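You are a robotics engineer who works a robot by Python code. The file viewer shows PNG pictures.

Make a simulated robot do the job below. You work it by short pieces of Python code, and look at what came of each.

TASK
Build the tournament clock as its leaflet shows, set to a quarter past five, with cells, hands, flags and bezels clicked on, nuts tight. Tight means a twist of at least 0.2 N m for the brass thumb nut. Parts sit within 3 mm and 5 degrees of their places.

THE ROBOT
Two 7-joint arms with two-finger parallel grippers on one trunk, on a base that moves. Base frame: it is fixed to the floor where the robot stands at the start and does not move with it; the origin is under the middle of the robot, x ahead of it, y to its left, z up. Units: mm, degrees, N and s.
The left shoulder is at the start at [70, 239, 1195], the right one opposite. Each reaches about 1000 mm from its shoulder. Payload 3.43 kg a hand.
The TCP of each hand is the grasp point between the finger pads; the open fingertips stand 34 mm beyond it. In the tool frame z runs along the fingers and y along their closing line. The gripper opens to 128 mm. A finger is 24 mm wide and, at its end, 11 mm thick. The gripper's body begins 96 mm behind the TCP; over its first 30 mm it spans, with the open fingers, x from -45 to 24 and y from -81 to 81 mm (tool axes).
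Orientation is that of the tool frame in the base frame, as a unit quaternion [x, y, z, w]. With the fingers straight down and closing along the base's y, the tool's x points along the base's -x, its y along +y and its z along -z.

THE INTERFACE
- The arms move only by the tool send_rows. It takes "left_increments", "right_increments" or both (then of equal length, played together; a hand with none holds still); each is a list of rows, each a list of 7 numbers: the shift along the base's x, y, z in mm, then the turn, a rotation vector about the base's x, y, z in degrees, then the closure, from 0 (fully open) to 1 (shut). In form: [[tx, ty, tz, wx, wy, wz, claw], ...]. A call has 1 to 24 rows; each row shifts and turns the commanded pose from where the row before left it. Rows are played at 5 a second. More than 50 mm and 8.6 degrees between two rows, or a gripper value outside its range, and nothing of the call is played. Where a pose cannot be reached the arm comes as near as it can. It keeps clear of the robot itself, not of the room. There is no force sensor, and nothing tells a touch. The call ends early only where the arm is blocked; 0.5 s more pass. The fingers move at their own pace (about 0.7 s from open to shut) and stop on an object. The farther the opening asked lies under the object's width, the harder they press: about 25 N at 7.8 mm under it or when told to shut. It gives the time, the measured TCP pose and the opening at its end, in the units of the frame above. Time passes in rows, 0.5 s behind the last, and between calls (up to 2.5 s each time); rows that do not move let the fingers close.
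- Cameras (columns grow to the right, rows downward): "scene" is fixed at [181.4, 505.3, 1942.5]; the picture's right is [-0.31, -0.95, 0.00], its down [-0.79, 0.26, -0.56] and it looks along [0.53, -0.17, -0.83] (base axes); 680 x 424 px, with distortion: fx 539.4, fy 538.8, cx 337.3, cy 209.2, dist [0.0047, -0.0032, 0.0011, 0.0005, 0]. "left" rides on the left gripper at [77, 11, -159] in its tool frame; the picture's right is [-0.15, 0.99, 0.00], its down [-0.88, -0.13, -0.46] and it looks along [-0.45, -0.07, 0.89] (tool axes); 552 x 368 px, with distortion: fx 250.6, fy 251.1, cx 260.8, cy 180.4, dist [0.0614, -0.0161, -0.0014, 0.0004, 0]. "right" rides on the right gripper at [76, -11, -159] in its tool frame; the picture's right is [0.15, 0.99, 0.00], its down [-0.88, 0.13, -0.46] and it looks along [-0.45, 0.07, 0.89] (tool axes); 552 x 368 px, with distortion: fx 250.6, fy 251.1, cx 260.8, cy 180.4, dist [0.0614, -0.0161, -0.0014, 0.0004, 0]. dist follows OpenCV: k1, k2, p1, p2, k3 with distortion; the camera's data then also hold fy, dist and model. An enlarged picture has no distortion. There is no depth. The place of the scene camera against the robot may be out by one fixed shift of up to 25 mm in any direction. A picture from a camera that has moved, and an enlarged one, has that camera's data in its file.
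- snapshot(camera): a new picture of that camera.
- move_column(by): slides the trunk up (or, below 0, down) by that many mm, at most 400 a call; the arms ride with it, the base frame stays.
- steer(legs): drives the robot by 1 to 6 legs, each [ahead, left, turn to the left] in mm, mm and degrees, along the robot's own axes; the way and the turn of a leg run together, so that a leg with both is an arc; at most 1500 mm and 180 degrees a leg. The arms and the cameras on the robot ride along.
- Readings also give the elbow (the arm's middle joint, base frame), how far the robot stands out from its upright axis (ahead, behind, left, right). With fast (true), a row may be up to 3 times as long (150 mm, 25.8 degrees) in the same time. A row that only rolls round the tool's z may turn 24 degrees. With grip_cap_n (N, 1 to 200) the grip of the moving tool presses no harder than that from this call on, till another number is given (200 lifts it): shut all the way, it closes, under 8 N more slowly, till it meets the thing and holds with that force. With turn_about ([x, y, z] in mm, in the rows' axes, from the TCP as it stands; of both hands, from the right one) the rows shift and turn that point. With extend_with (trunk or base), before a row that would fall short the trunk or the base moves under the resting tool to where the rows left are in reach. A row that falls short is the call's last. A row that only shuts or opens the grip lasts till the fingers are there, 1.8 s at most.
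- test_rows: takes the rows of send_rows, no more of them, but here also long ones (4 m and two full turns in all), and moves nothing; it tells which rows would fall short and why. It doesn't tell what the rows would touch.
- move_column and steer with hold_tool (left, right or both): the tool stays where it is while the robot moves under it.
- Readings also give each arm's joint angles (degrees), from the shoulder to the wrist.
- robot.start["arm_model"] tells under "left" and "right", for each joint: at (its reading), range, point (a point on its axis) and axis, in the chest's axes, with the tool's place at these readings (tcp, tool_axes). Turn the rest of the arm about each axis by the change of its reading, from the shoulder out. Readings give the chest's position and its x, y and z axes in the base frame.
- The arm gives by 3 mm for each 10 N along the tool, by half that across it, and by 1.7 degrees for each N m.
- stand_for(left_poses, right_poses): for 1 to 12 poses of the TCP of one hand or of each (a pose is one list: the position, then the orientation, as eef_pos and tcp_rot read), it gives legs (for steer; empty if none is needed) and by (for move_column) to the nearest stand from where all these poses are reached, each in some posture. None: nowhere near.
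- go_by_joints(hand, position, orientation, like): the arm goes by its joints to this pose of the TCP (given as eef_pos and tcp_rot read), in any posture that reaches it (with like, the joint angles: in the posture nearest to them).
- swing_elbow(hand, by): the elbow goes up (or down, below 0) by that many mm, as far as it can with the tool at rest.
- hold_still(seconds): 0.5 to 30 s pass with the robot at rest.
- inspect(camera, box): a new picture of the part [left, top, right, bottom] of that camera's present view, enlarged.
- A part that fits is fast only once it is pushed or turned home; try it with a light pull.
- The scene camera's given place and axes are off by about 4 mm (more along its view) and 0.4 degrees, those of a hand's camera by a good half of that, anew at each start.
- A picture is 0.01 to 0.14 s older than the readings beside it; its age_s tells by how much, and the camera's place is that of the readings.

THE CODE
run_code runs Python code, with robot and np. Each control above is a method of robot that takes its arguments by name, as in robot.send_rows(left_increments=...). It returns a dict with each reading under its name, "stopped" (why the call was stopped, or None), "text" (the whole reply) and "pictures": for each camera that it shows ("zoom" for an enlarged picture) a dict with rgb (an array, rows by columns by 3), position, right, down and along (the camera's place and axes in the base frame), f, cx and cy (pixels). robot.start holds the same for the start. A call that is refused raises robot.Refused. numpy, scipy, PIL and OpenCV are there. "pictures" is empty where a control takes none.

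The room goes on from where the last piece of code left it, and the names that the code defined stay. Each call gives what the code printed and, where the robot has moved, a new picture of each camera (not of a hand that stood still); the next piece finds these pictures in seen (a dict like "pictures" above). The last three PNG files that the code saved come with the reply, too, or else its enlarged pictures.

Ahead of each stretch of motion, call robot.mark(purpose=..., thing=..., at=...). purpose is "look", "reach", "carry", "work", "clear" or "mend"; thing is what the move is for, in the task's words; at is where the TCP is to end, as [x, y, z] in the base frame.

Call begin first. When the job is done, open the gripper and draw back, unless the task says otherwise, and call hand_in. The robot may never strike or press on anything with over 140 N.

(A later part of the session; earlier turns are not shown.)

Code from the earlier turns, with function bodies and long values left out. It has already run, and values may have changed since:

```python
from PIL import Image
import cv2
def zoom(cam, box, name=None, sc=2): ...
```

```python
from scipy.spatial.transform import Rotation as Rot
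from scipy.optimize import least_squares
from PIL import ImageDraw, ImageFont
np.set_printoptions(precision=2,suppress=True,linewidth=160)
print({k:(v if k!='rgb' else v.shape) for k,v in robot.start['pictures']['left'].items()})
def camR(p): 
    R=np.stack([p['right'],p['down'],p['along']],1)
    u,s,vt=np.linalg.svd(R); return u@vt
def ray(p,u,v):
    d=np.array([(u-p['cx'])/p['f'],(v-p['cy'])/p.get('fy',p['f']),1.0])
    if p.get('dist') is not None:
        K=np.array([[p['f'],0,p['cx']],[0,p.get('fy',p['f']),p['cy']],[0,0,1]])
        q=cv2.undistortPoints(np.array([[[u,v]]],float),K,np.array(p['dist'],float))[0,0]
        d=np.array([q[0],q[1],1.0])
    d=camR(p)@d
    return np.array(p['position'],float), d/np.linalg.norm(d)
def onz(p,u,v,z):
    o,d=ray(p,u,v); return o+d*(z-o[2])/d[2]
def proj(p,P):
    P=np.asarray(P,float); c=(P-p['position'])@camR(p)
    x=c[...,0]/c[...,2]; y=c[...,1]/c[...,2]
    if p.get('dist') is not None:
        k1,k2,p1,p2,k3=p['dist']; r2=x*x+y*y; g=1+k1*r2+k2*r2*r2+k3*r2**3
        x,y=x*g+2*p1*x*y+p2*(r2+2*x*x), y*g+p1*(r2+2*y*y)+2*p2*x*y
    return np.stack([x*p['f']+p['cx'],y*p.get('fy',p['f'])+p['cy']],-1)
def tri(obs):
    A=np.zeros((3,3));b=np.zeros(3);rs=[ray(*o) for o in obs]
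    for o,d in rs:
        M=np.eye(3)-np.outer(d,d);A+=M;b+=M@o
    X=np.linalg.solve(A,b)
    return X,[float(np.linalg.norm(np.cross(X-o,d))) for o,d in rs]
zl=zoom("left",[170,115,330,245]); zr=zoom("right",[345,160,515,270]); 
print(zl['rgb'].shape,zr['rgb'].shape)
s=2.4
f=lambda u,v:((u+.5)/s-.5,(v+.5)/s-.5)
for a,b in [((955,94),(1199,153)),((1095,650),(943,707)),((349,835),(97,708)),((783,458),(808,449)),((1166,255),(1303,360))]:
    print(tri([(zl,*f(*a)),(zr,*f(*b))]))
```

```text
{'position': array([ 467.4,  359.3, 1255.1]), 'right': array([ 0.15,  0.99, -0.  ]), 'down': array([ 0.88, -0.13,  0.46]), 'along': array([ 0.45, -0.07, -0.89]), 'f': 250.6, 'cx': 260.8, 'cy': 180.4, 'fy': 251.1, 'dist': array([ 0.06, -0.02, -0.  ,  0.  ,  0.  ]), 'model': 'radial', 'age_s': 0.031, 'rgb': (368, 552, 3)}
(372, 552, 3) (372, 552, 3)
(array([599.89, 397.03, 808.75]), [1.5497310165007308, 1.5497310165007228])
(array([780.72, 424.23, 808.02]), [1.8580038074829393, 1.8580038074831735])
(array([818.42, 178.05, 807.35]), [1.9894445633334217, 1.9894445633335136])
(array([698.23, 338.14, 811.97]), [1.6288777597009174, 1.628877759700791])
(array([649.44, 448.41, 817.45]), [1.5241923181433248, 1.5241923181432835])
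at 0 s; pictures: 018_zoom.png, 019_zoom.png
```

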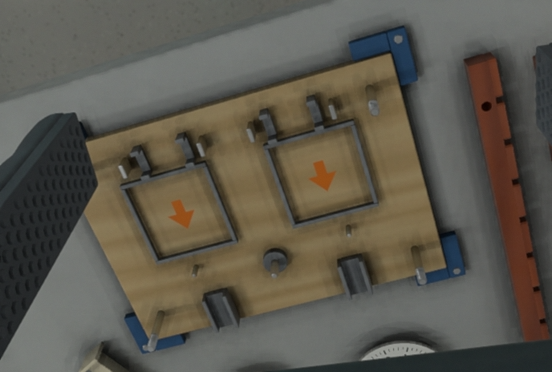

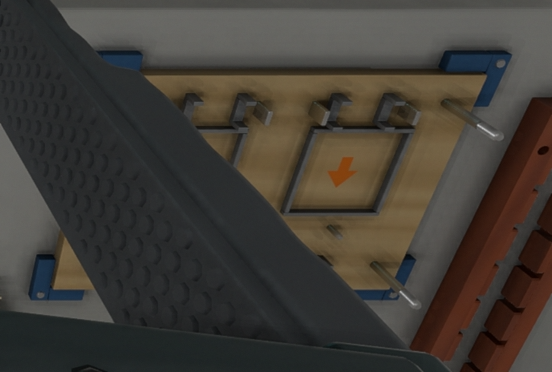

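```python
def ortho(p,z,xr,yr,res,name=None,grid=50,gain=1.4,T=None):
    # rows: x decreasing (far at top), cols: y decreasing (left at left)
    xs=np.arange(xr[1],xr[0],-res); ys=np.arange(yr[1],yr[0],-res)
    X,Y=np.meshgrid(xs,ys,indexing='ij'); P=np.stack([X,Y,np.full_like(X,z)],-1)
    if T is not None: P=P@T[:3,:3].T+T[:3,3]
    uv=proj(p,P).astype(np.float32)
    im=cv2.remap(p['rgb'],uv[...,0],uv[...,1],cv2.INTER_CUBIC)
    im=np.clip(im*float(gain),0,255).astype(np.uint8)
    if name:
        I=Image.fromarray(im); d=ImageDraw.Draw(I,'RGBA')
        if grid:
            for x in np.arange(np.ceil(xr[0]/grid)*grid,xr[1],grid):
                r=(xr[1]-x)/res; d.line([(0,r),(I.width,r)],fill=(0,255,255,70)); d.text((2,r+1),"%g"%x,fill=(255,255,0,255))
            for y in np.arange(np.ceil(yr[0]/grid)*grid,yr[1],grid):
                c=(yr[1]-y)/res; d.line([(c,0),(c,I.height)],fill=(0,255,255,70)); d.text((c+2,2),"%g"%y,fill=(255,255,0,255))
        I.save(name)
    return im
S0=robot.start['pictures']
ortho(S0['scene'],800,(500,1300),(-900,850),1.1,'a.png',100)
ortho(S0['left'],800,(500,1000),(-200,850),0.7,'b.png',50)
ortho(S0['right'],800,(500,1000),(-400,650),0.7,'c.png',50)
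```

```text
at 0 s; pictures: a.png, b.png, c.png
```

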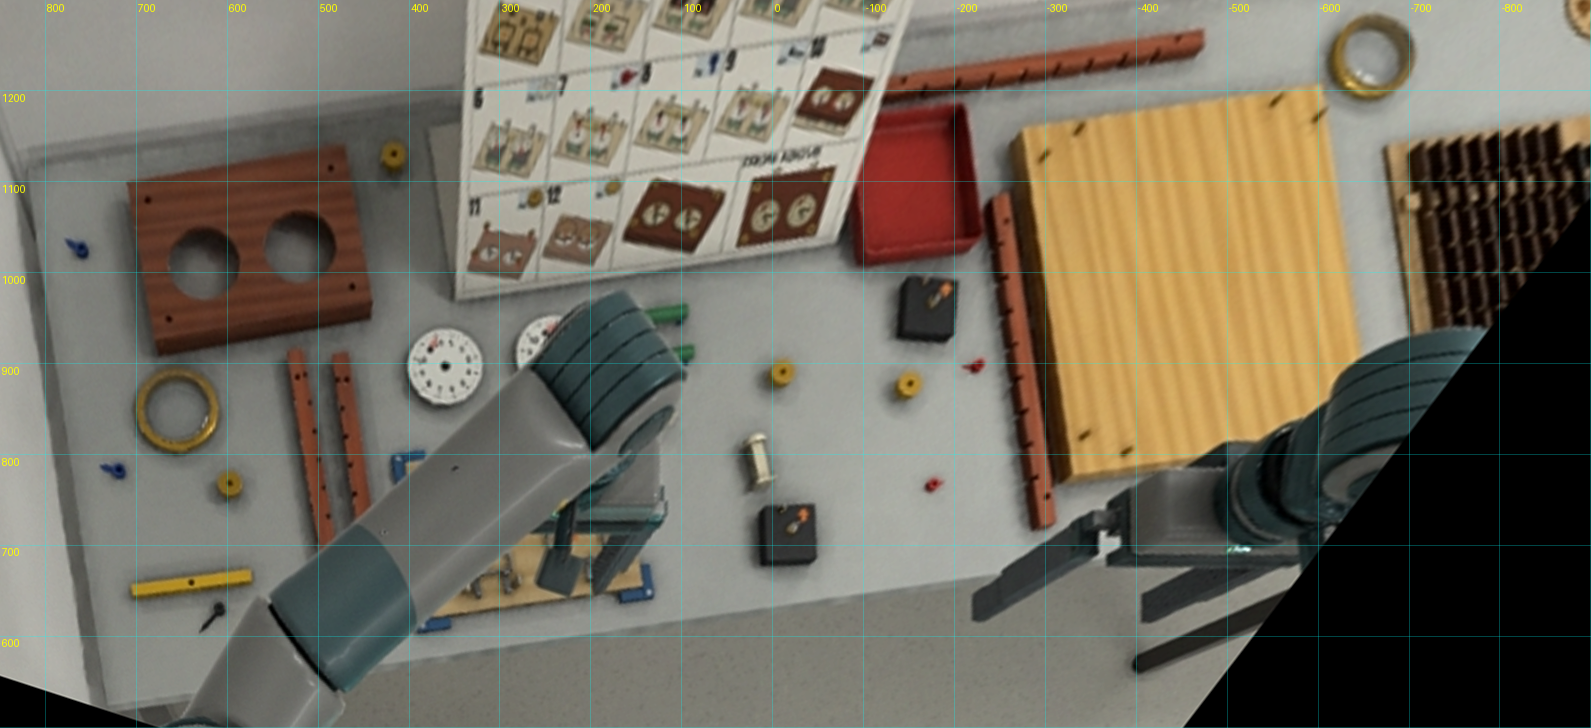

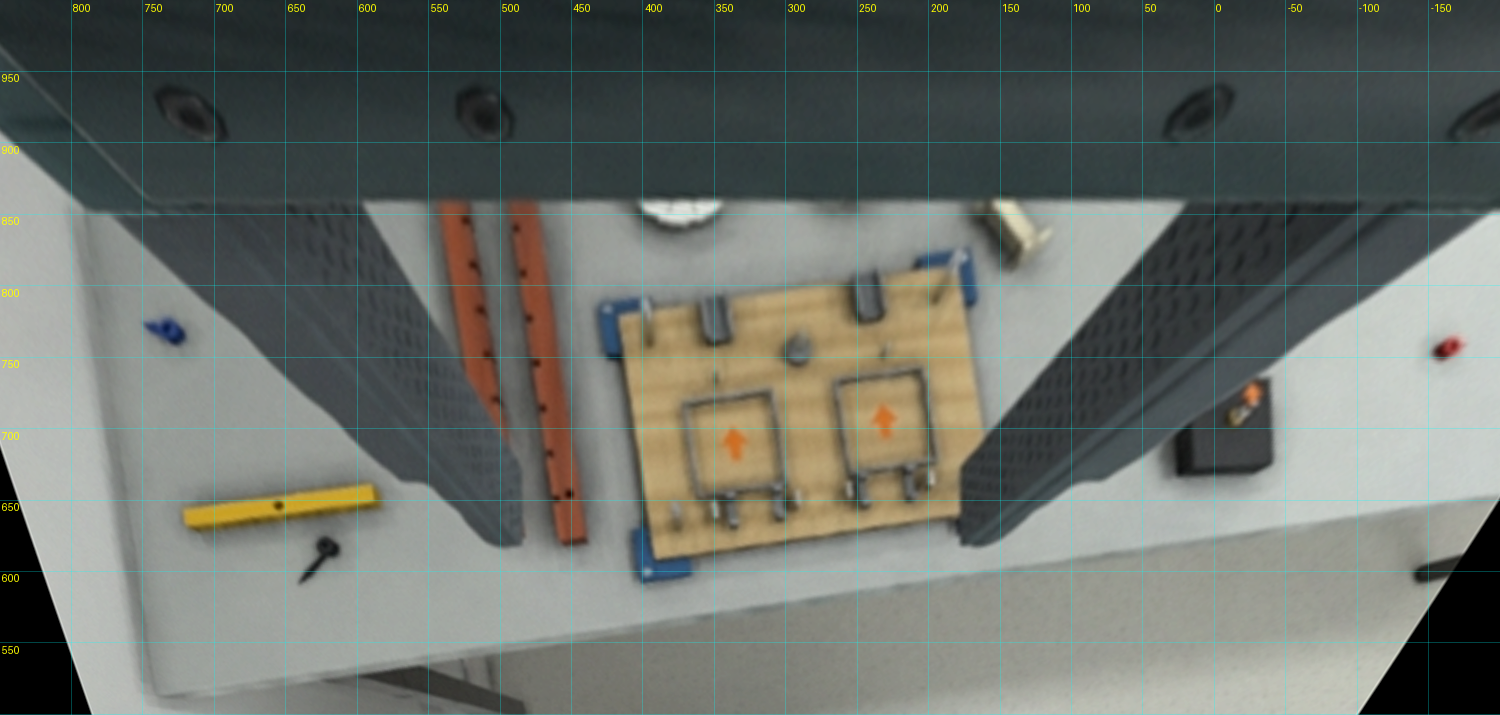

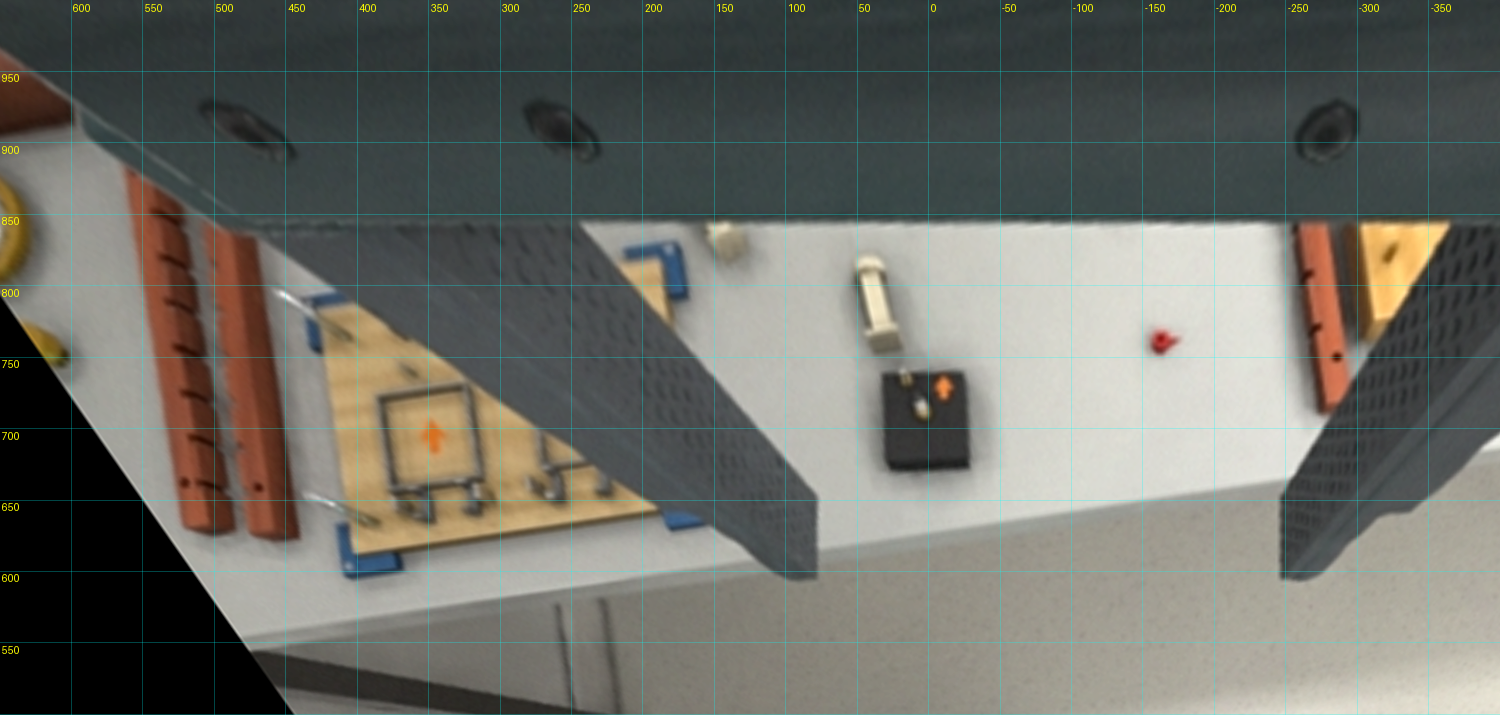

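```python
zoom("left",[40,0,280,160],'a.png',2)
zoom("right",[200,0,440,160],'b.png',2)
for z in (0,100,200,300): print(z,onz(S0['left'],150,8,z),onz(S0['right'],305,8,z))
def Rdown(yaw): return (Rot.from_euler('z',yaw,degrees=True)*Rot.from_quat([0,1,0,0]))
def pose(x,y,z,yaw): return [x,y,z]+list(Rdown(yaw).as_quat())
L=[pose(710,292,850,8.5),pose(648,654,840,8.5),pose(1015,775,840,8.5),pose(1115,430,840,8.5),pose(1000,590,870,8.5)]
Rr=[pose(710,292,850,8.5),pose(950,-155,840,8.5),pose(950,140,840,-80),pose(885,-210,840,8.5)]
print(robot.stand_for(left_poses=L)['text'])
print(robot.stand_for(right_poses=Rr)['text'])
print(robot.stand_for(left_poses=L,right_poses=Rr)['text'])
print(robot.stand_for(right_poses=[pose(1225,-640,840,0)])['text'])
```

```text
0 [260.54 -67.46   0.  ] [263.65  47.57   0.  ]
100 [277.02 -33.46 100.  ] [277.32  35.25 100.  ]
200 [293.5    0.54 200.  ] [290.99  22.92 200.  ]
300 [309.99  34.55 300.  ] [304.66  10.59 300.  ]
legs: [[450.0, 225.0, 0.0]]
by: 100.0
legs: [[300.0, 225.0, 0.0]]
by: 0.0
legs: [[450.0, 225.0, 0.0]]
by: 100.0
legs: [[600.0, -225.0, 0.0]]
by: 0.0
at 0 s; pictures: scene, a.png, b.png
```

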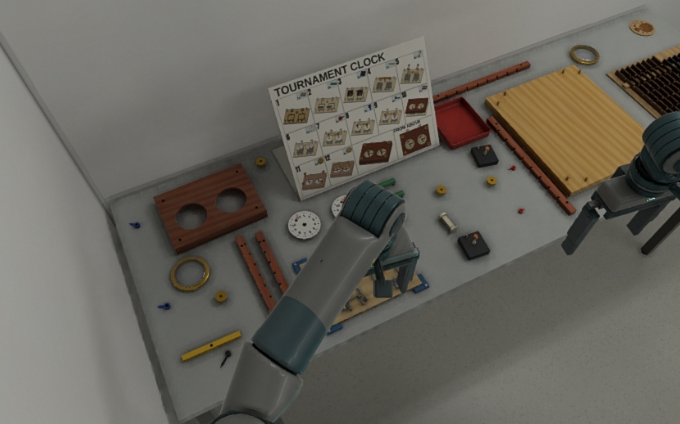

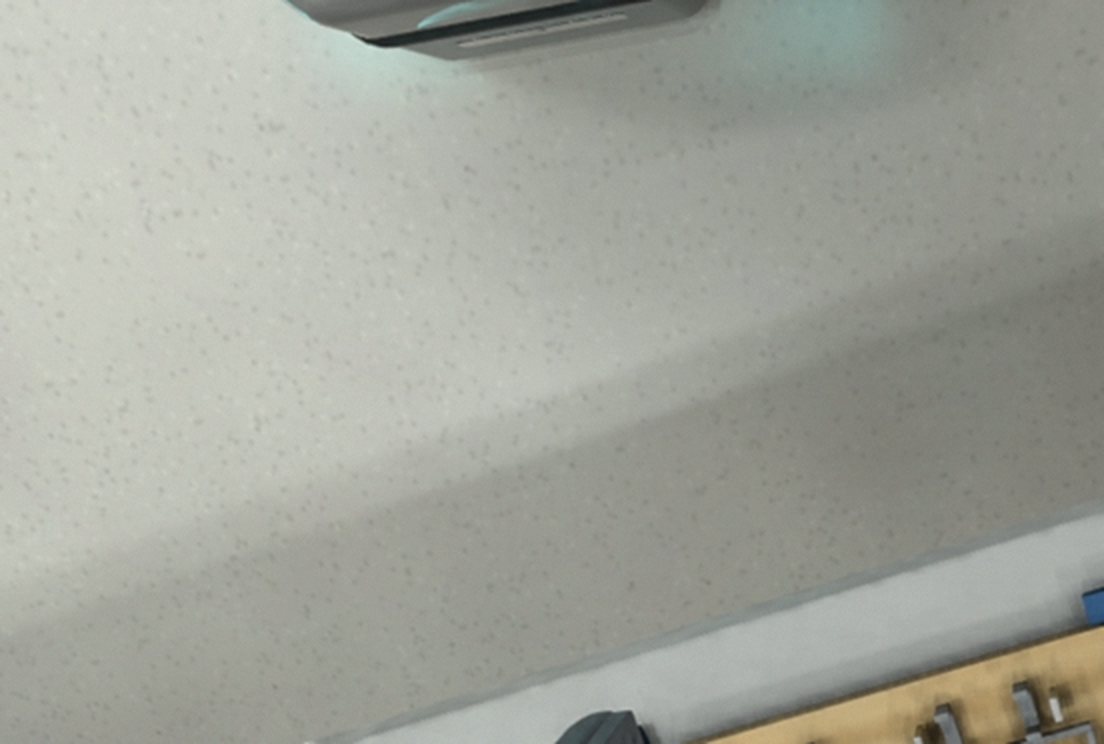

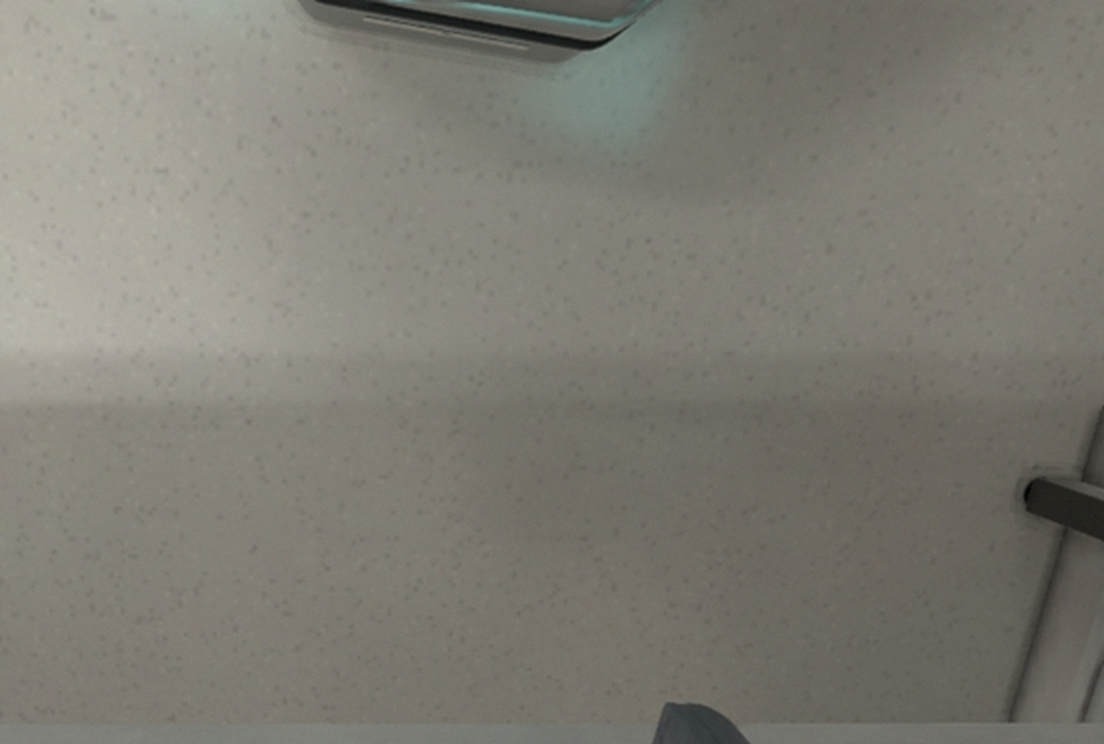

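```python
np.set_printoptions(precision=4,suppress=True)
for k in ['left_eef_pos','left_tcp_rot','right_eef_pos','right_tcp_rot','robot x, y, heading']: print(k,robot.start[k])
for h in ('left','right'):
    p=S0[h]; print(p['position'],camR(p).T,p['dist'])
np.set_printoptions(precision=2,suppress=True)
sc=dict(S0['scene']); sc['position']=sc['position']+np.array([-9,16,0])
# leaflet corners
za=zoom("scene",[260,25,450,205])
za['position']=za['position']+np.array([-9,16,0])
BL=onz(za,213,412,800);BR=onz(za,538,283,800);print(BL,BR,np.linalg.norm(BL-BR))
e=(BR-BL)/np.linalg.norm(BR-BL)
for B,uv in((BL,(137,148)),(BR,(501,27))):
    o,d=ray(za,*uv); t=((B-o)@e)/(d@e); print('top',o+t*d)
def res(q):
    h,lean=q; n=np.array([-e[1],e[0],0]); up=np.array([0,0,1])*np.cos(lean)+n*np.sin(lean)
    return np.r_[proj(za,BL+h*up)-[137,148],proj(za,BR+h*up)-[501,27]]
r=least_squares(res,[300,0.3]);print(r.x[0],np.degrees(r.x[1]),r.fun)
# table corners, wall foot
print([onz(sc,*uv,800) for uv in [(111,203),(178,420),(645,8)]])
print('wall foot',onz(S0['left'],350,10,0),onz(S0['left'],353,50,0),onz(S0['right'],469,2,0),onz(S0['right'],421,150,0))
print('skirting top', tri([(S0['left'],362,30),(S0['right'],478,30)]))
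zoom("left",[320,10,552,165],'a.png',2)
zoom("right",[380,0,552,170],'b.png',2)
```

```text
left_eef_pos [544.4, 348.4, 1097.0]
left_tcp_rot [-0.001, 1.0, -0.001, -0.001]
right_eef_pos [511.5, -98.3, 1118.8]
right_tcp_rot [0.0, 1.0, -0.001, 0.0]
robot x, y, heading [2.2, 3.5, -0.1]
[ 467.4  359.3 1255.1] [[ 0.1467  0.9892 -0.0014]
 [ 0.8806 -0.13    0.4557]
 [ 0.4506 -0.0681 -0.8901]] [ 0.0614 -0.0161 -0.0014  0.0004  0.    ]
[ 438.5 -110.1 1279. ] [[-0.1469  0.9892 -0.0015]
 [ 0.8809  0.1315  0.4547]
 [ 0.4499  0.0654 -0.8907]] [ 0.0614 -0.0161 -0.0014  0.0004  0.    ]
[961.41 364.01 800.  ] [1021.99  -52.63  800.  ] 421.0200868922981
top [1106.89  385.16 1065.41]
top [1170.49  -31.04 1061.18]
301.8912791508032 29.747258270356745 [-0.71  0.72  0.25 -0.57]
[array([1104.32,  831.51,  800.  ]), array([516.41, 747.97, 800.  ]), array([1371.36, -971.32,  800.  ])]
wall foot [385.47 737.48   0.  ] [530.95 754.73   0.  ] [160.09 699.47   0.  ] [782.75 793.68   0.  ]
skirting top (array([371.93, 664.09, 242.52]), [100.09183431744545, 100.09183431744557])
at 0 s; pictures: a.png, b.png
```

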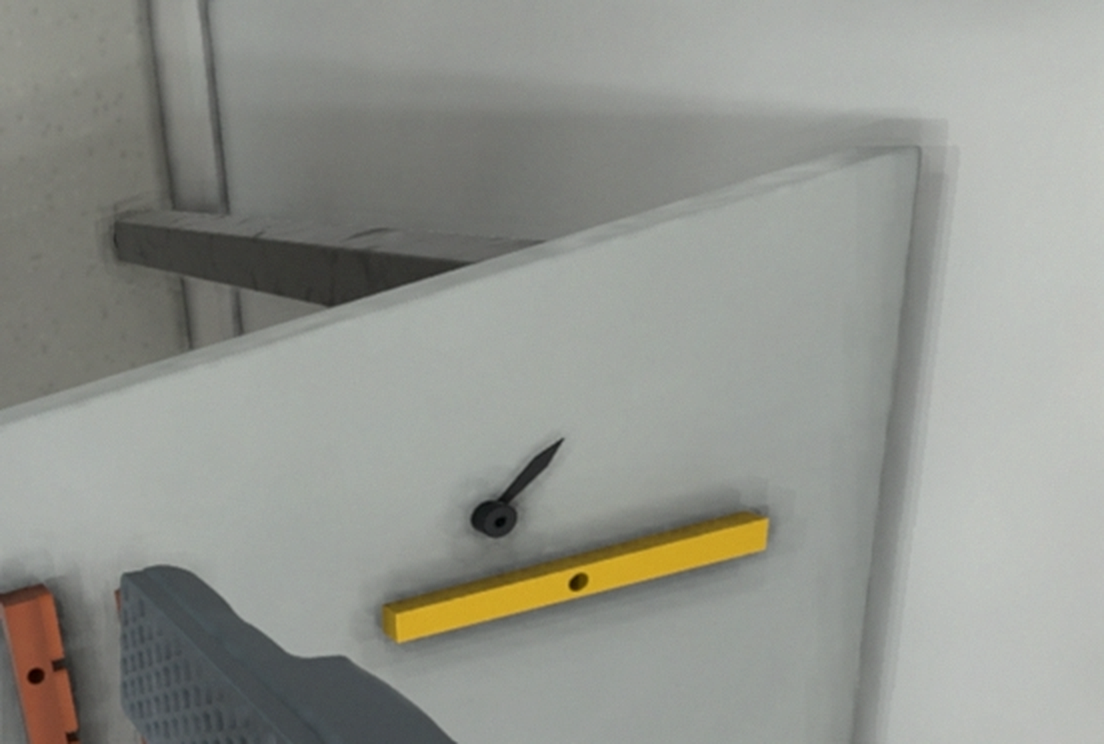

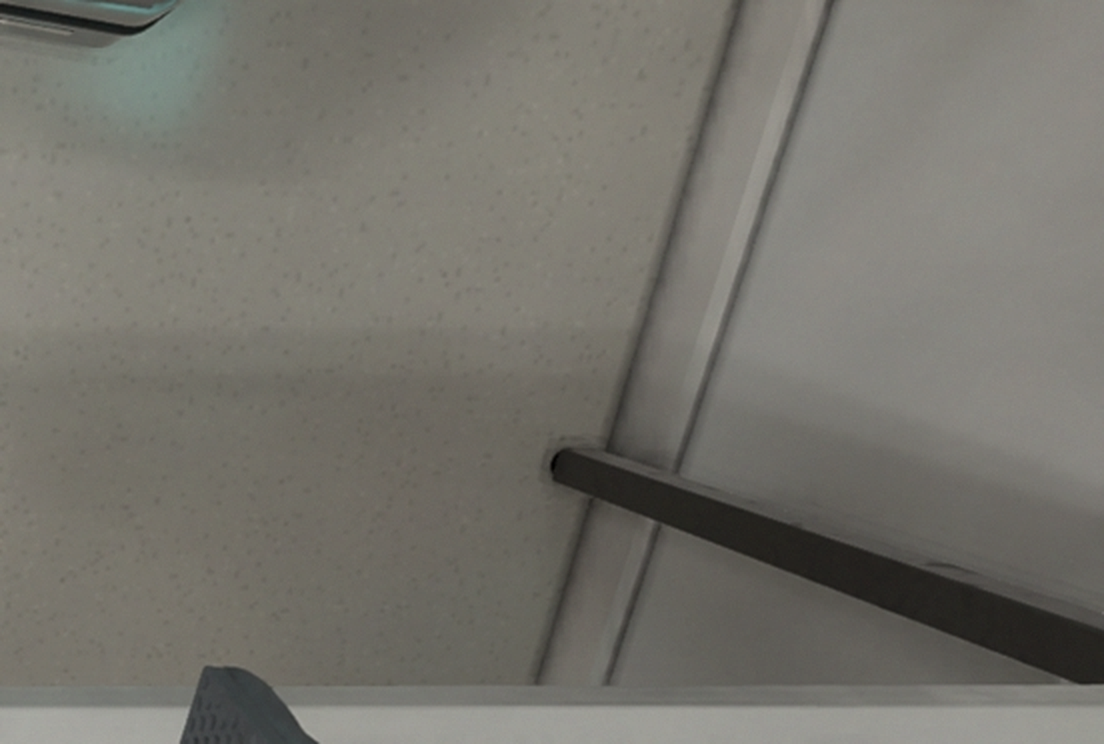

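```python
AM=robot.start['arm_model']
def fk(h,q,chest=None):
    m=AM[h]; T=np.eye(4); pts=[]
    for i in range(7):
        p=np.array(m['point'][i]);a=np.array(m['axis'][i]);a=a/np.linalg.norm(a)
        pts.append(T[:3,:3]@p+T[:3,3])
        R=Rot.from_rotvec(a*np.radians(q[i]-m['at'][i])).as_matrix()
        D=np.eye(4);D[:3,:3]=R;D[:3,3]=p-R@p;T=T@D
    E=np.eye(4);E[:3,:3]=np.array(m['tool_axes']).T;E[:3,3]=m['tcp'];T=T@E
    pts=np.array(pts)
    if chest is not None: T=chest@T; pts=pts@chest[:3,:3].T+chest[:3,3]
    return T,pts
def chestT(r):
    T=np.eye(4);T[:3,:3]=np.array(r['chest axes']).T;T[:3,3]=r['chest position'];return T
for h in('left','right'):
    T,pts=fk(h,robot.start[h+'_joint angles'],chestT(robot.start));print(T,pts)
r=robot.test_rows(left_increments=[[50,250,-100,0,0,90,0.5]]);print(r)
r=robot.test_rows(right_increments=[[450,250,-100,0,0,-82,0.5]]);print(r)
```

```text
[[  -1.     -0.      0.    541.18]
 [  -0.      1.      0.    345.45]
 [  -0.      0.     -1.   1098.85]
 [   0.      0.      0.      1.  ]] [[  71.2   162.4  1194.6 ]
 [  71.2   238.6  1194.53]
 [ 139.37  347.18 1202.36]
 [ 324.38  583.75 1231.3 ]
 [ 410.5   521.33 1268.08]
 [ 540.7   345.31 1334.86]
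 [ 540.74  345.3  1279.86]]
[[  -1.      0.      0.    509.67]
 [   0.      1.      0.   -101.24]
 [  -0.      0.     -1.   1121.04]
 [   0.      0.      0.      1.  ]] [[  71.2  -164.2  1194.59]
 [  71.2  -240.3  1194.56]
 [ 168.78 -304.19 1248.45]
 [ 413.62 -425.47 1376.33]
 [ 464.05 -324.87 1379.31]
 [ 508.71 -101.49 1356.95]
 [ 508.93 -101.4  1301.94]]
{'stopped': None, 'text': 'every row is in reach', 'every row is in reach': '', 'pictures': {}}
{'stopped': None, 'text': 'right hand would fall short: row 1 (row 1: the arm is stretched; short by 218.0 mm and 34.0 degrees; no clear posture reaches the last pose from here; it does with the base 300.0 mm ahead and 0.0 to the left; with extend_with the robot looks for a place from which the rows are in reach)', 'right hand would fall short': 'row 1 (row 1: the arm is stretched; short by 218.0 mm and 34.0 degrees; no clear posture reaches the last pose from here; it does with the base 300.0 mm ahead and 0.0 to the left; with extend_with the robot looks for a place from which the rows are in reach)', 'pictures': {}}
at 0 s; pictures: scene
```

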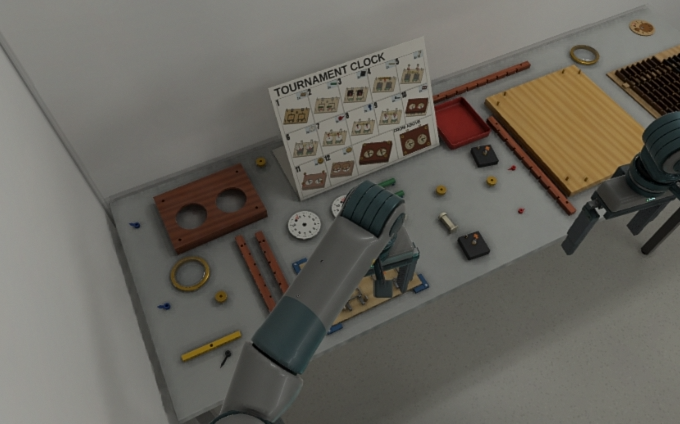

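```python
import time, pickle
PICS={}
def mosaic(cam,k=3,box=None):
    W,H=(680,424) if cam=='scene' else (552,368)
    f0=539.4 if cam=='scene' else 250.6
    if box is None: box=[0,0,W,H]
    w,h=W/k,H/k
    nx=max(1,int(np.ceil((box[2]-box[0]-w)/(w*0.9)))+1); ny=max(1,int(np.ceil((box[3]-box[1]-h)/(h*0.9)))+1)
    zs=[]
    for y0 in np.linspace(box[1],max(box[1],box[3]-h),ny):
        for x0 in np.linspace(box[0],max(box[0],box[2]-w),nx):
            x0=min(x0,W-w);y1=min(y0,H-h)
            zs.append(zoom(cam,[int(round(x0)),int(round(y1)),int(round(x0+w)),int(round(y1+h))]))
    F=f0*k
    lo=np.min([[-z['cx']/z['f'],-z['cy']/z['f']] for z in zs],0)*F
    hi=np.max([[(z['rgb'].shape[1]-z['cx'])/z['f'],(z['rgb'].shape[0]-z['cy'])/z['f']] for z in zs],0)*F
    cx,cy=-np.floor(lo); sz=(int(hi[0]+cx),int(hi[1]+cy))
    acc=np.zeros((sz[1],sz[0],3),np.float32); wt=np.zeros((sz[1],sz[0]),np.float32)
    for z in zs:
        s=F/z['f']; M=np.array([[s,0,cx-s*z['cx']],[0,s,cy-s*z['cy']]])
        hh,ww=z['rgb'].shape[:2]
        m=np.minimum.outer(np.minimum(np.arange(hh),hh-1-np.arange(hh)),np.minimum(np.arange(ww),ww-1-np.arange(ww))).astype(np.float32).clip(0,25)
        m=cv2.warpAffine(m,M,sz); acc+=cv2.warpAffine(z['rgb'].astype(np.float32),M,sz,flags=cv2.INTER_CUBIC,borderMode=cv2.BORDER_REPLICATE)*m[...,None]; wt+=m
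    p={k_:zs[0][k_] for k_ in('position','right','down','along')}
    p.update(rgb=(acc/np.maximum(wt,1e-6)[...,None]).clip(0,255).astype(np.uint8),f=F,cx=float(cx),cy=float(cy),cam=cam)
    return p
def save(p,name,box=None,sc=1,gain=1.4,gamma=1):
    a=p['rgb'] if isinstance(p,dict) else p
    if box is not None: a=a[max(0,int(box[1])):int(box[3]),max(0,int(box[0])):int(box[2])]
    if sc!=1: a=cv2.resize(a,None,fx=sc,fy=sc,interpolation=cv2.INTER_CUBIC if sc>1 else cv2.INTER_AREA)
    Image.fromarray((np.clip(a/255.*gain,0,1)**gamma*255).astype(np.uint8)).save(name)
t=time.time()
PICS['L0']=mosaic('left',3);PICS['R0']=mosaic('right',3);print(time.time()-t)
PICS['L0']['rd']=PICS['R0']['rd']={k:v for k,v in robot.start.items() if k not in('pictures','arm_model')}
save(PICS['L0'],'a.png',gamma=0.7);save(PICS['R0'],'b.png',gamma=0.7)
print(PICS['L0']['rgb'].shape,PICS['L0']['cx'],PICS['L0']['cy'])
```

```text
19.494314908981323
(1081, 1593, 3) 756.0 530.0
at 0 s; pictures: a.png, b.png
```

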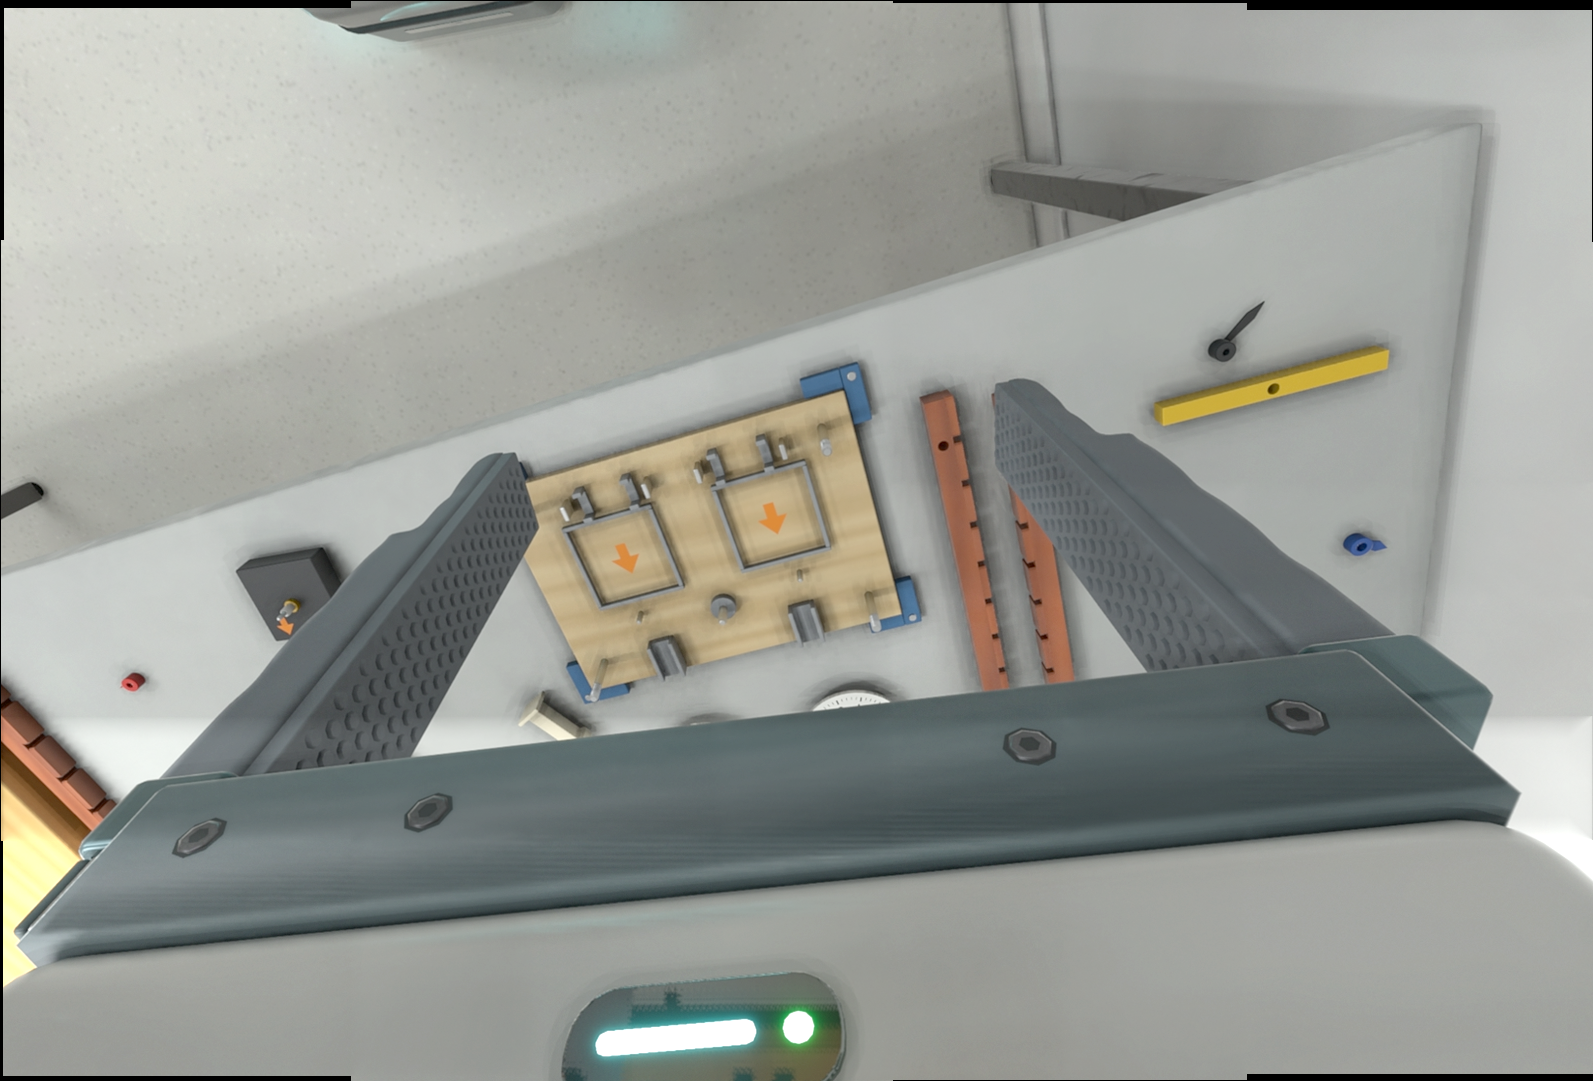

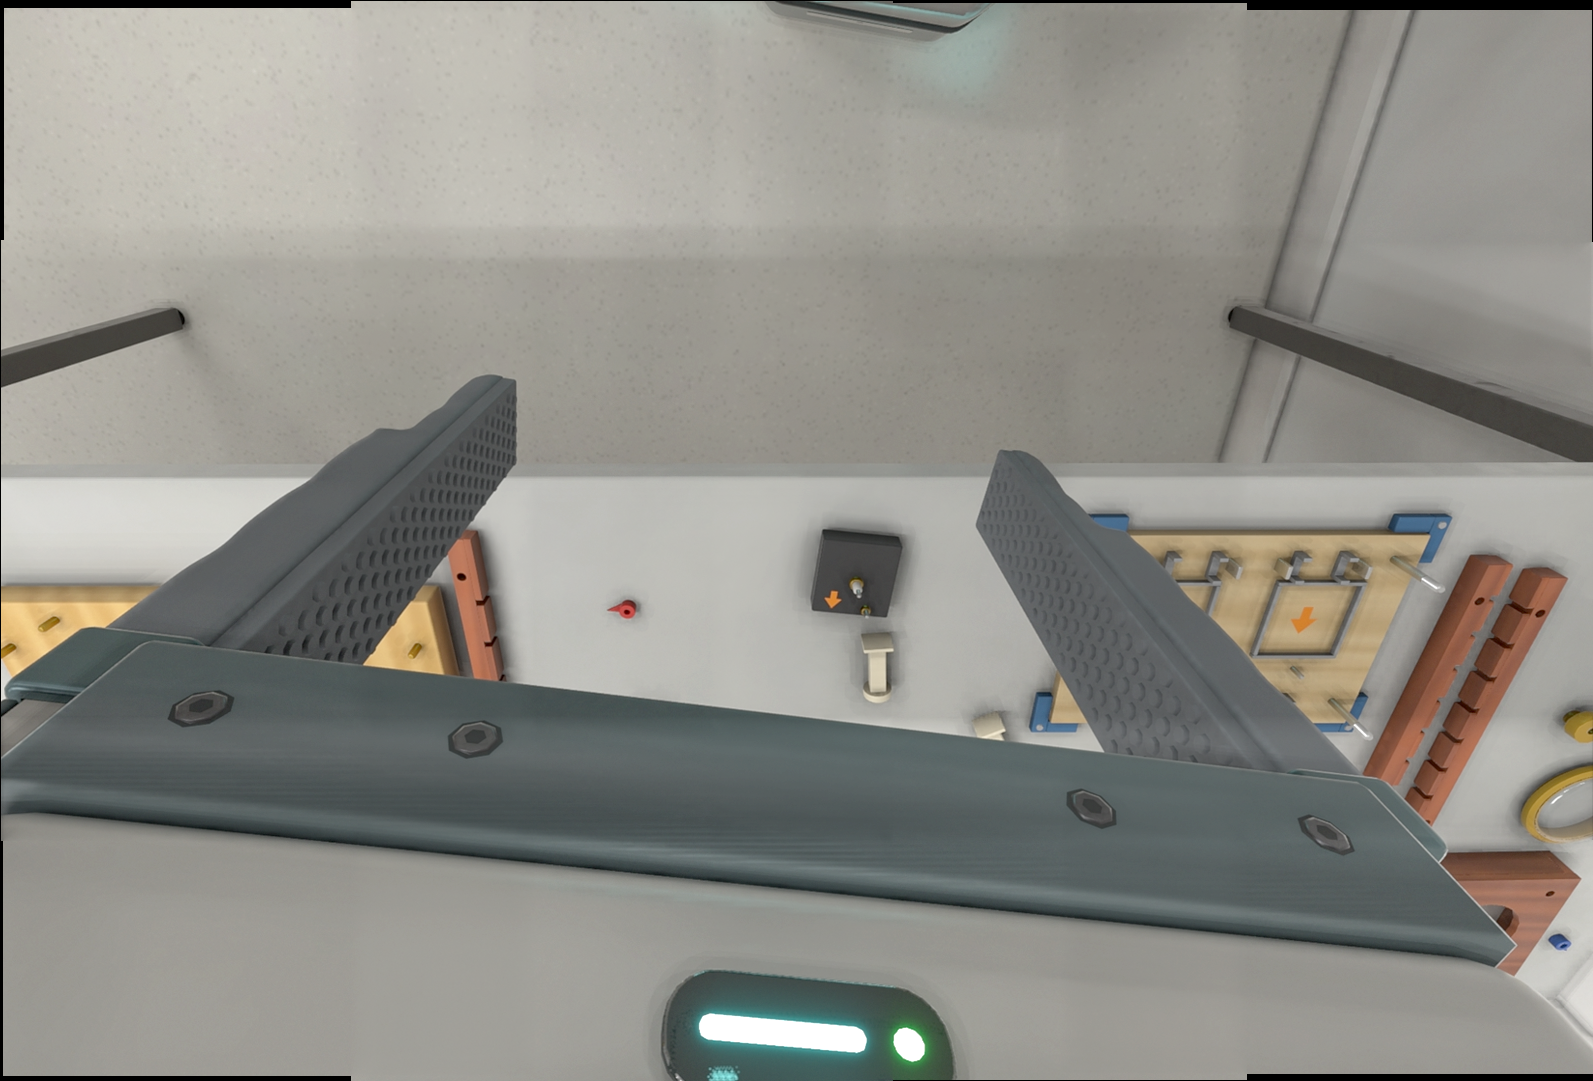

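```python
def camT(p):
    T=np.eye(4);T[:3,:3]=camR(p);T[:3,3]=p['position'];return T
def toolT(r,h):
    T=np.eye(4);T[:3,:3]=Rot.from_quat(r[h+'_tcp_rot']).as_matrix();T[:3,3]=r[h+'_eef_pos'];return T
MN={h:np.linalg.inv(toolT(robot.start,h))@camT(S0[h]) for h in('left','right')}
np.set_printoptions(precision=4)
for h in MN: print(MN[h])
np.set_printoptions(precision=2)
def withT(p,T):
    q=dict(p);q['position']=T[:3,3].copy();q['right'],q['down'],q['along']=T[:3,0].copy(),T[:3,1].copy(),T[:3,2].copy();return q
def plane(p,O,ex,ey,ar,br,res):
    a=np.arange(ar[0],ar[1],res);b=np.arange(br[0],br[1],res)
    A,B=np.meshgrid(a,b);P=np.array(O)+A[...,None]*np.array(ex)+B[...,None]*np.array(ey)
    uv=proj(p,P).astype(np.float32)
    return cv2.remap(p['rgb'],uv[...,0],uv[...,1],cv2.INTER_CUBIC)
for h,n in(('left','L0f'),('right','R0f')):
    PICS[n]=mosaic(h,6,[30,115,520,300]);PICS[n]['rd']=PICS['L0']['rd']
ims=[]
for h,n in(('left','L0f'),('right','R0f')):
    p=withT(PICS[n],MN[h])
    for s in(-1,1):
        ims.append(plane(p,[0,s*64,0],[1,0,0],[0,0,1],(-20,20),(-60,42),0.1))
save(np.hstack(ims),'a.png',gain=2.5)
```

```text
[[  -0.1487   -0.8794   -0.4522   77.2944]
 [   0.9889   -0.1326   -0.0672   10.7382]
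 [  -0.0009   -0.4572    0.8894 -157.9673]
 [   0.        0.        0.        1.    ]]
[[   0.1469   -0.8809   -0.4499   73.    ]
 [   0.9892    0.1306    0.0672  -12.1204]
 [  -0.0004   -0.4549    0.8905 -160.1761]
 [   0.        0.        0.        1.    ]]
at 0 s; pictures: a.png
```

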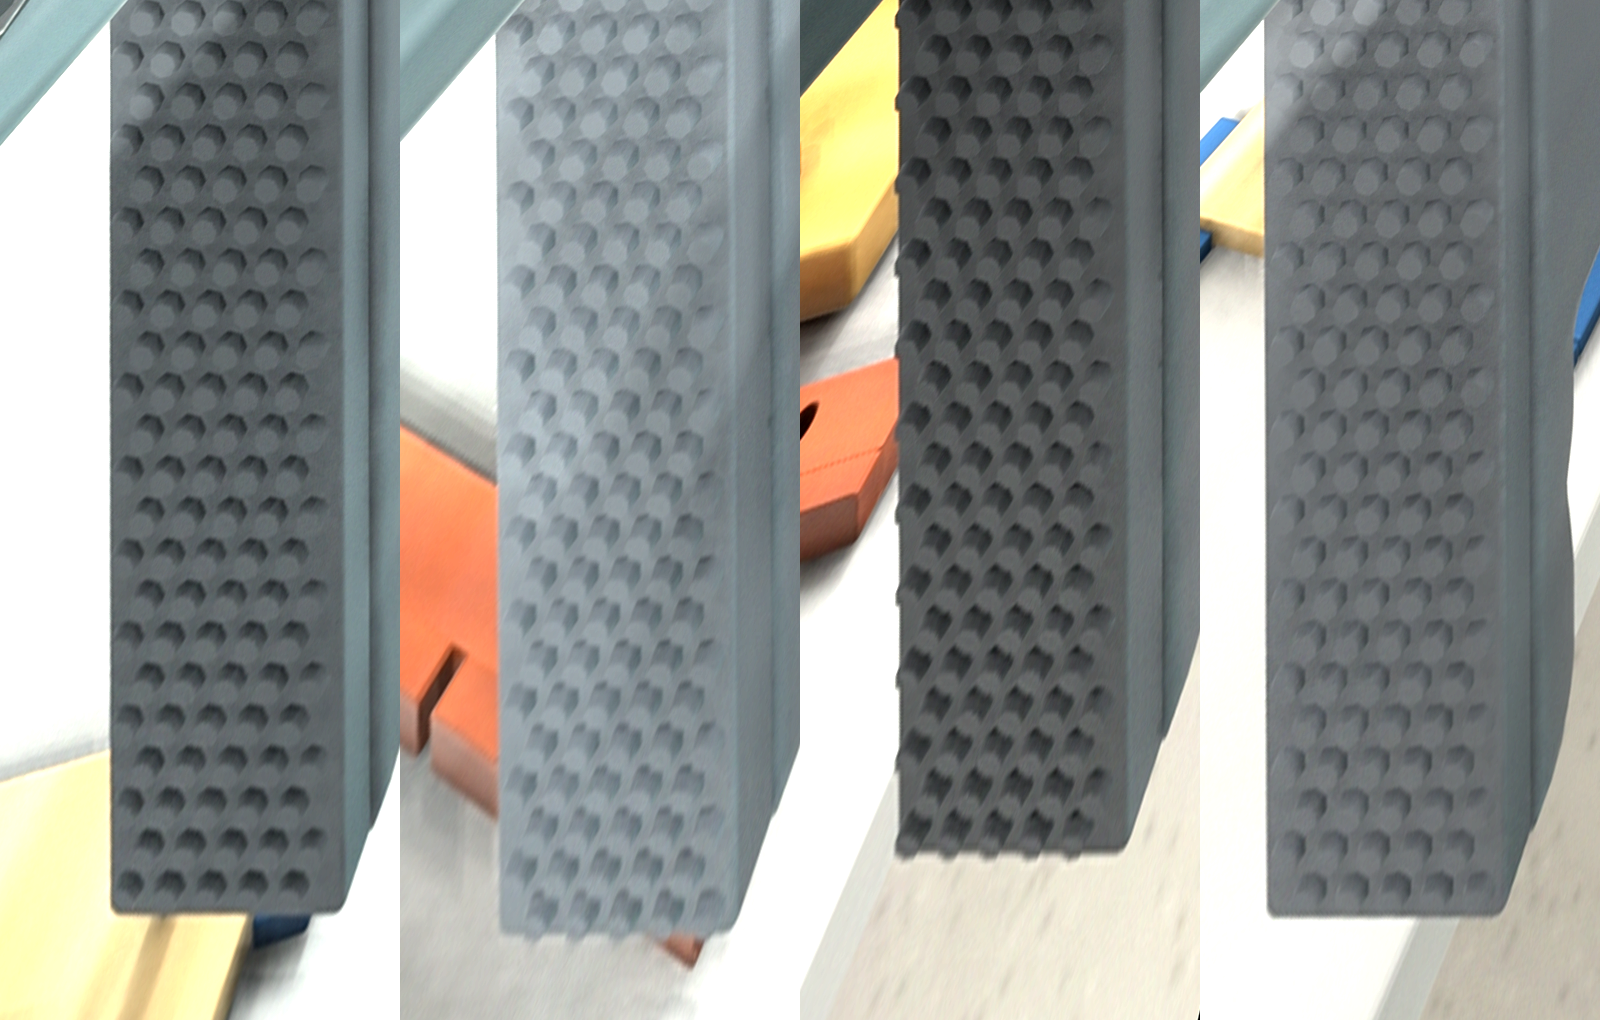

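```python
LOG=[]
def keep(r,show=True):
    global last
    last={k:v for k,v in r.items() if k not in('pictures','arm_model')}
    LOG.append(last)
    if r.get('stopped'): print('STOPPED',r['stopped'])
    if show: print(r['text'])
    return r
robot.mark(purpose="reach",thing="cell",at=[905,130,850])
r=keep(robot.steer(legs=[[318,6,4]]))
for h in('left','right'):
    p=robot.snapshot(camera=h)['pictures'][h]
    print(np.linalg.inv(toolT(last,h))@camT(p))
```

```text
time: 3.0
left_eef_pos: [838.8, 404.2, 1096.2]
left_tcp_rot: [-0.037, 0.999, -0.001, -0.001]
left_gripper_width: 127.9
left_joint angles: [96.5, 57.7, -76.2, 109.2, -80.1, 106.9, -126.5]
left_elbow: [601.3, 624.0, 1231.8]
right_eef_pos: [840.3, -44.3, 1116.7]
right_tcp_rot: [-0.036, 0.999, -0.001, -0.001]
right_gripper_width: 128.0
right_joint angles: [118.8, 29.7, -101.2, 112.1, -65.6, 84.4, -101.3]
right_elbow: [762.9, -375.3, 1373.8]
trunk travel left (down, up): [-675.0, 265.0]
robot x, y, heading: [319.8, 17.7, 4.2]
stands out: [601.0, 299.0, 665.0, 495.0]
chest position: [326.1, 19.6, 1194.7]
chest axes: [[0.9974, 0.0722, -0.0046], [-0.0723, 0.9974, -0.0009], [0.0046, 0.0012, 1.0]]
[[  -0.15   -0.88   -0.45   76.09]
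 [   0.99   -0.13   -0.07   11.13]
 [   0.     -0.45    0.89 -157.96]
 [   0.      0.      0.      1.  ]]
[[   0.15   -0.88   -0.45   75.44]
 [   0.99    0.13    0.07  -11.53]
 [   0.     -0.45    0.89 -161.32]
 [   0.      0.      0.      1.  ]]
at 3 s; pictures: scene, right, left
```

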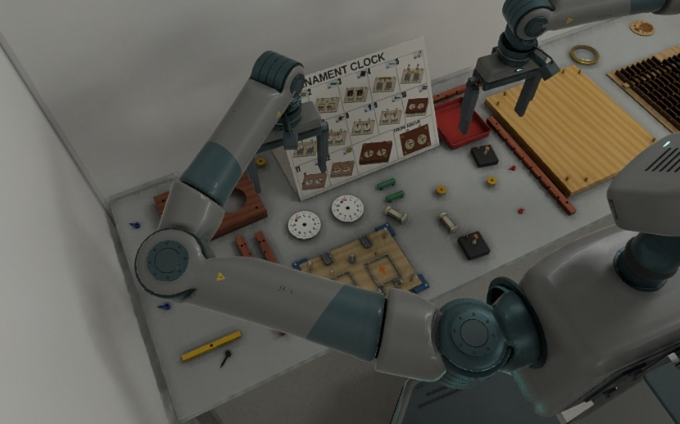

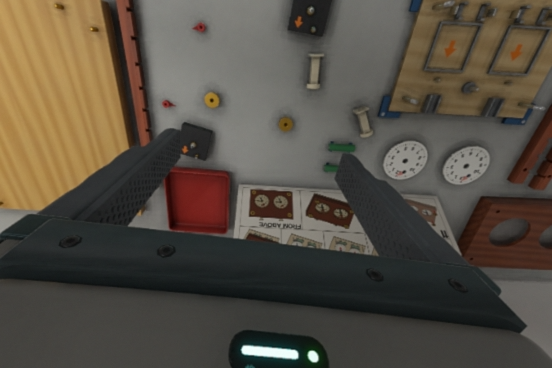

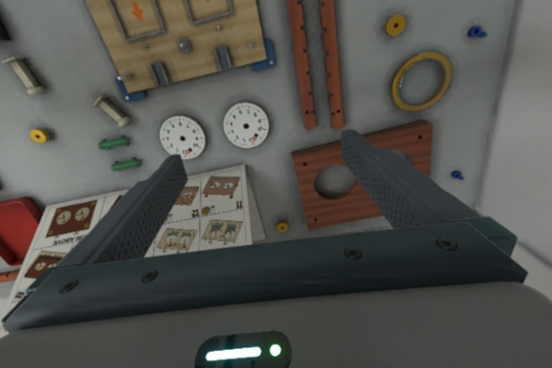

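```python
def shot(name,cam,k=3,box=None):
    PICS[name]=mosaic(cam,k,box);PICS[name]['rd']=last;return PICS[name]
shot('S1','scene',3);shot('L1','left',4,[0,0,552,280]);shot('R1','right',4,[0,0,552,280])
save(PICS['S1'],'a.png',sc=0.9);save(PICS['L1'],'b.png',sc=0.9);save(PICS['R1'],'c.png',sc=0.9)
```

```text
at 3 s; pictures: a.png, b.png, c.png
```

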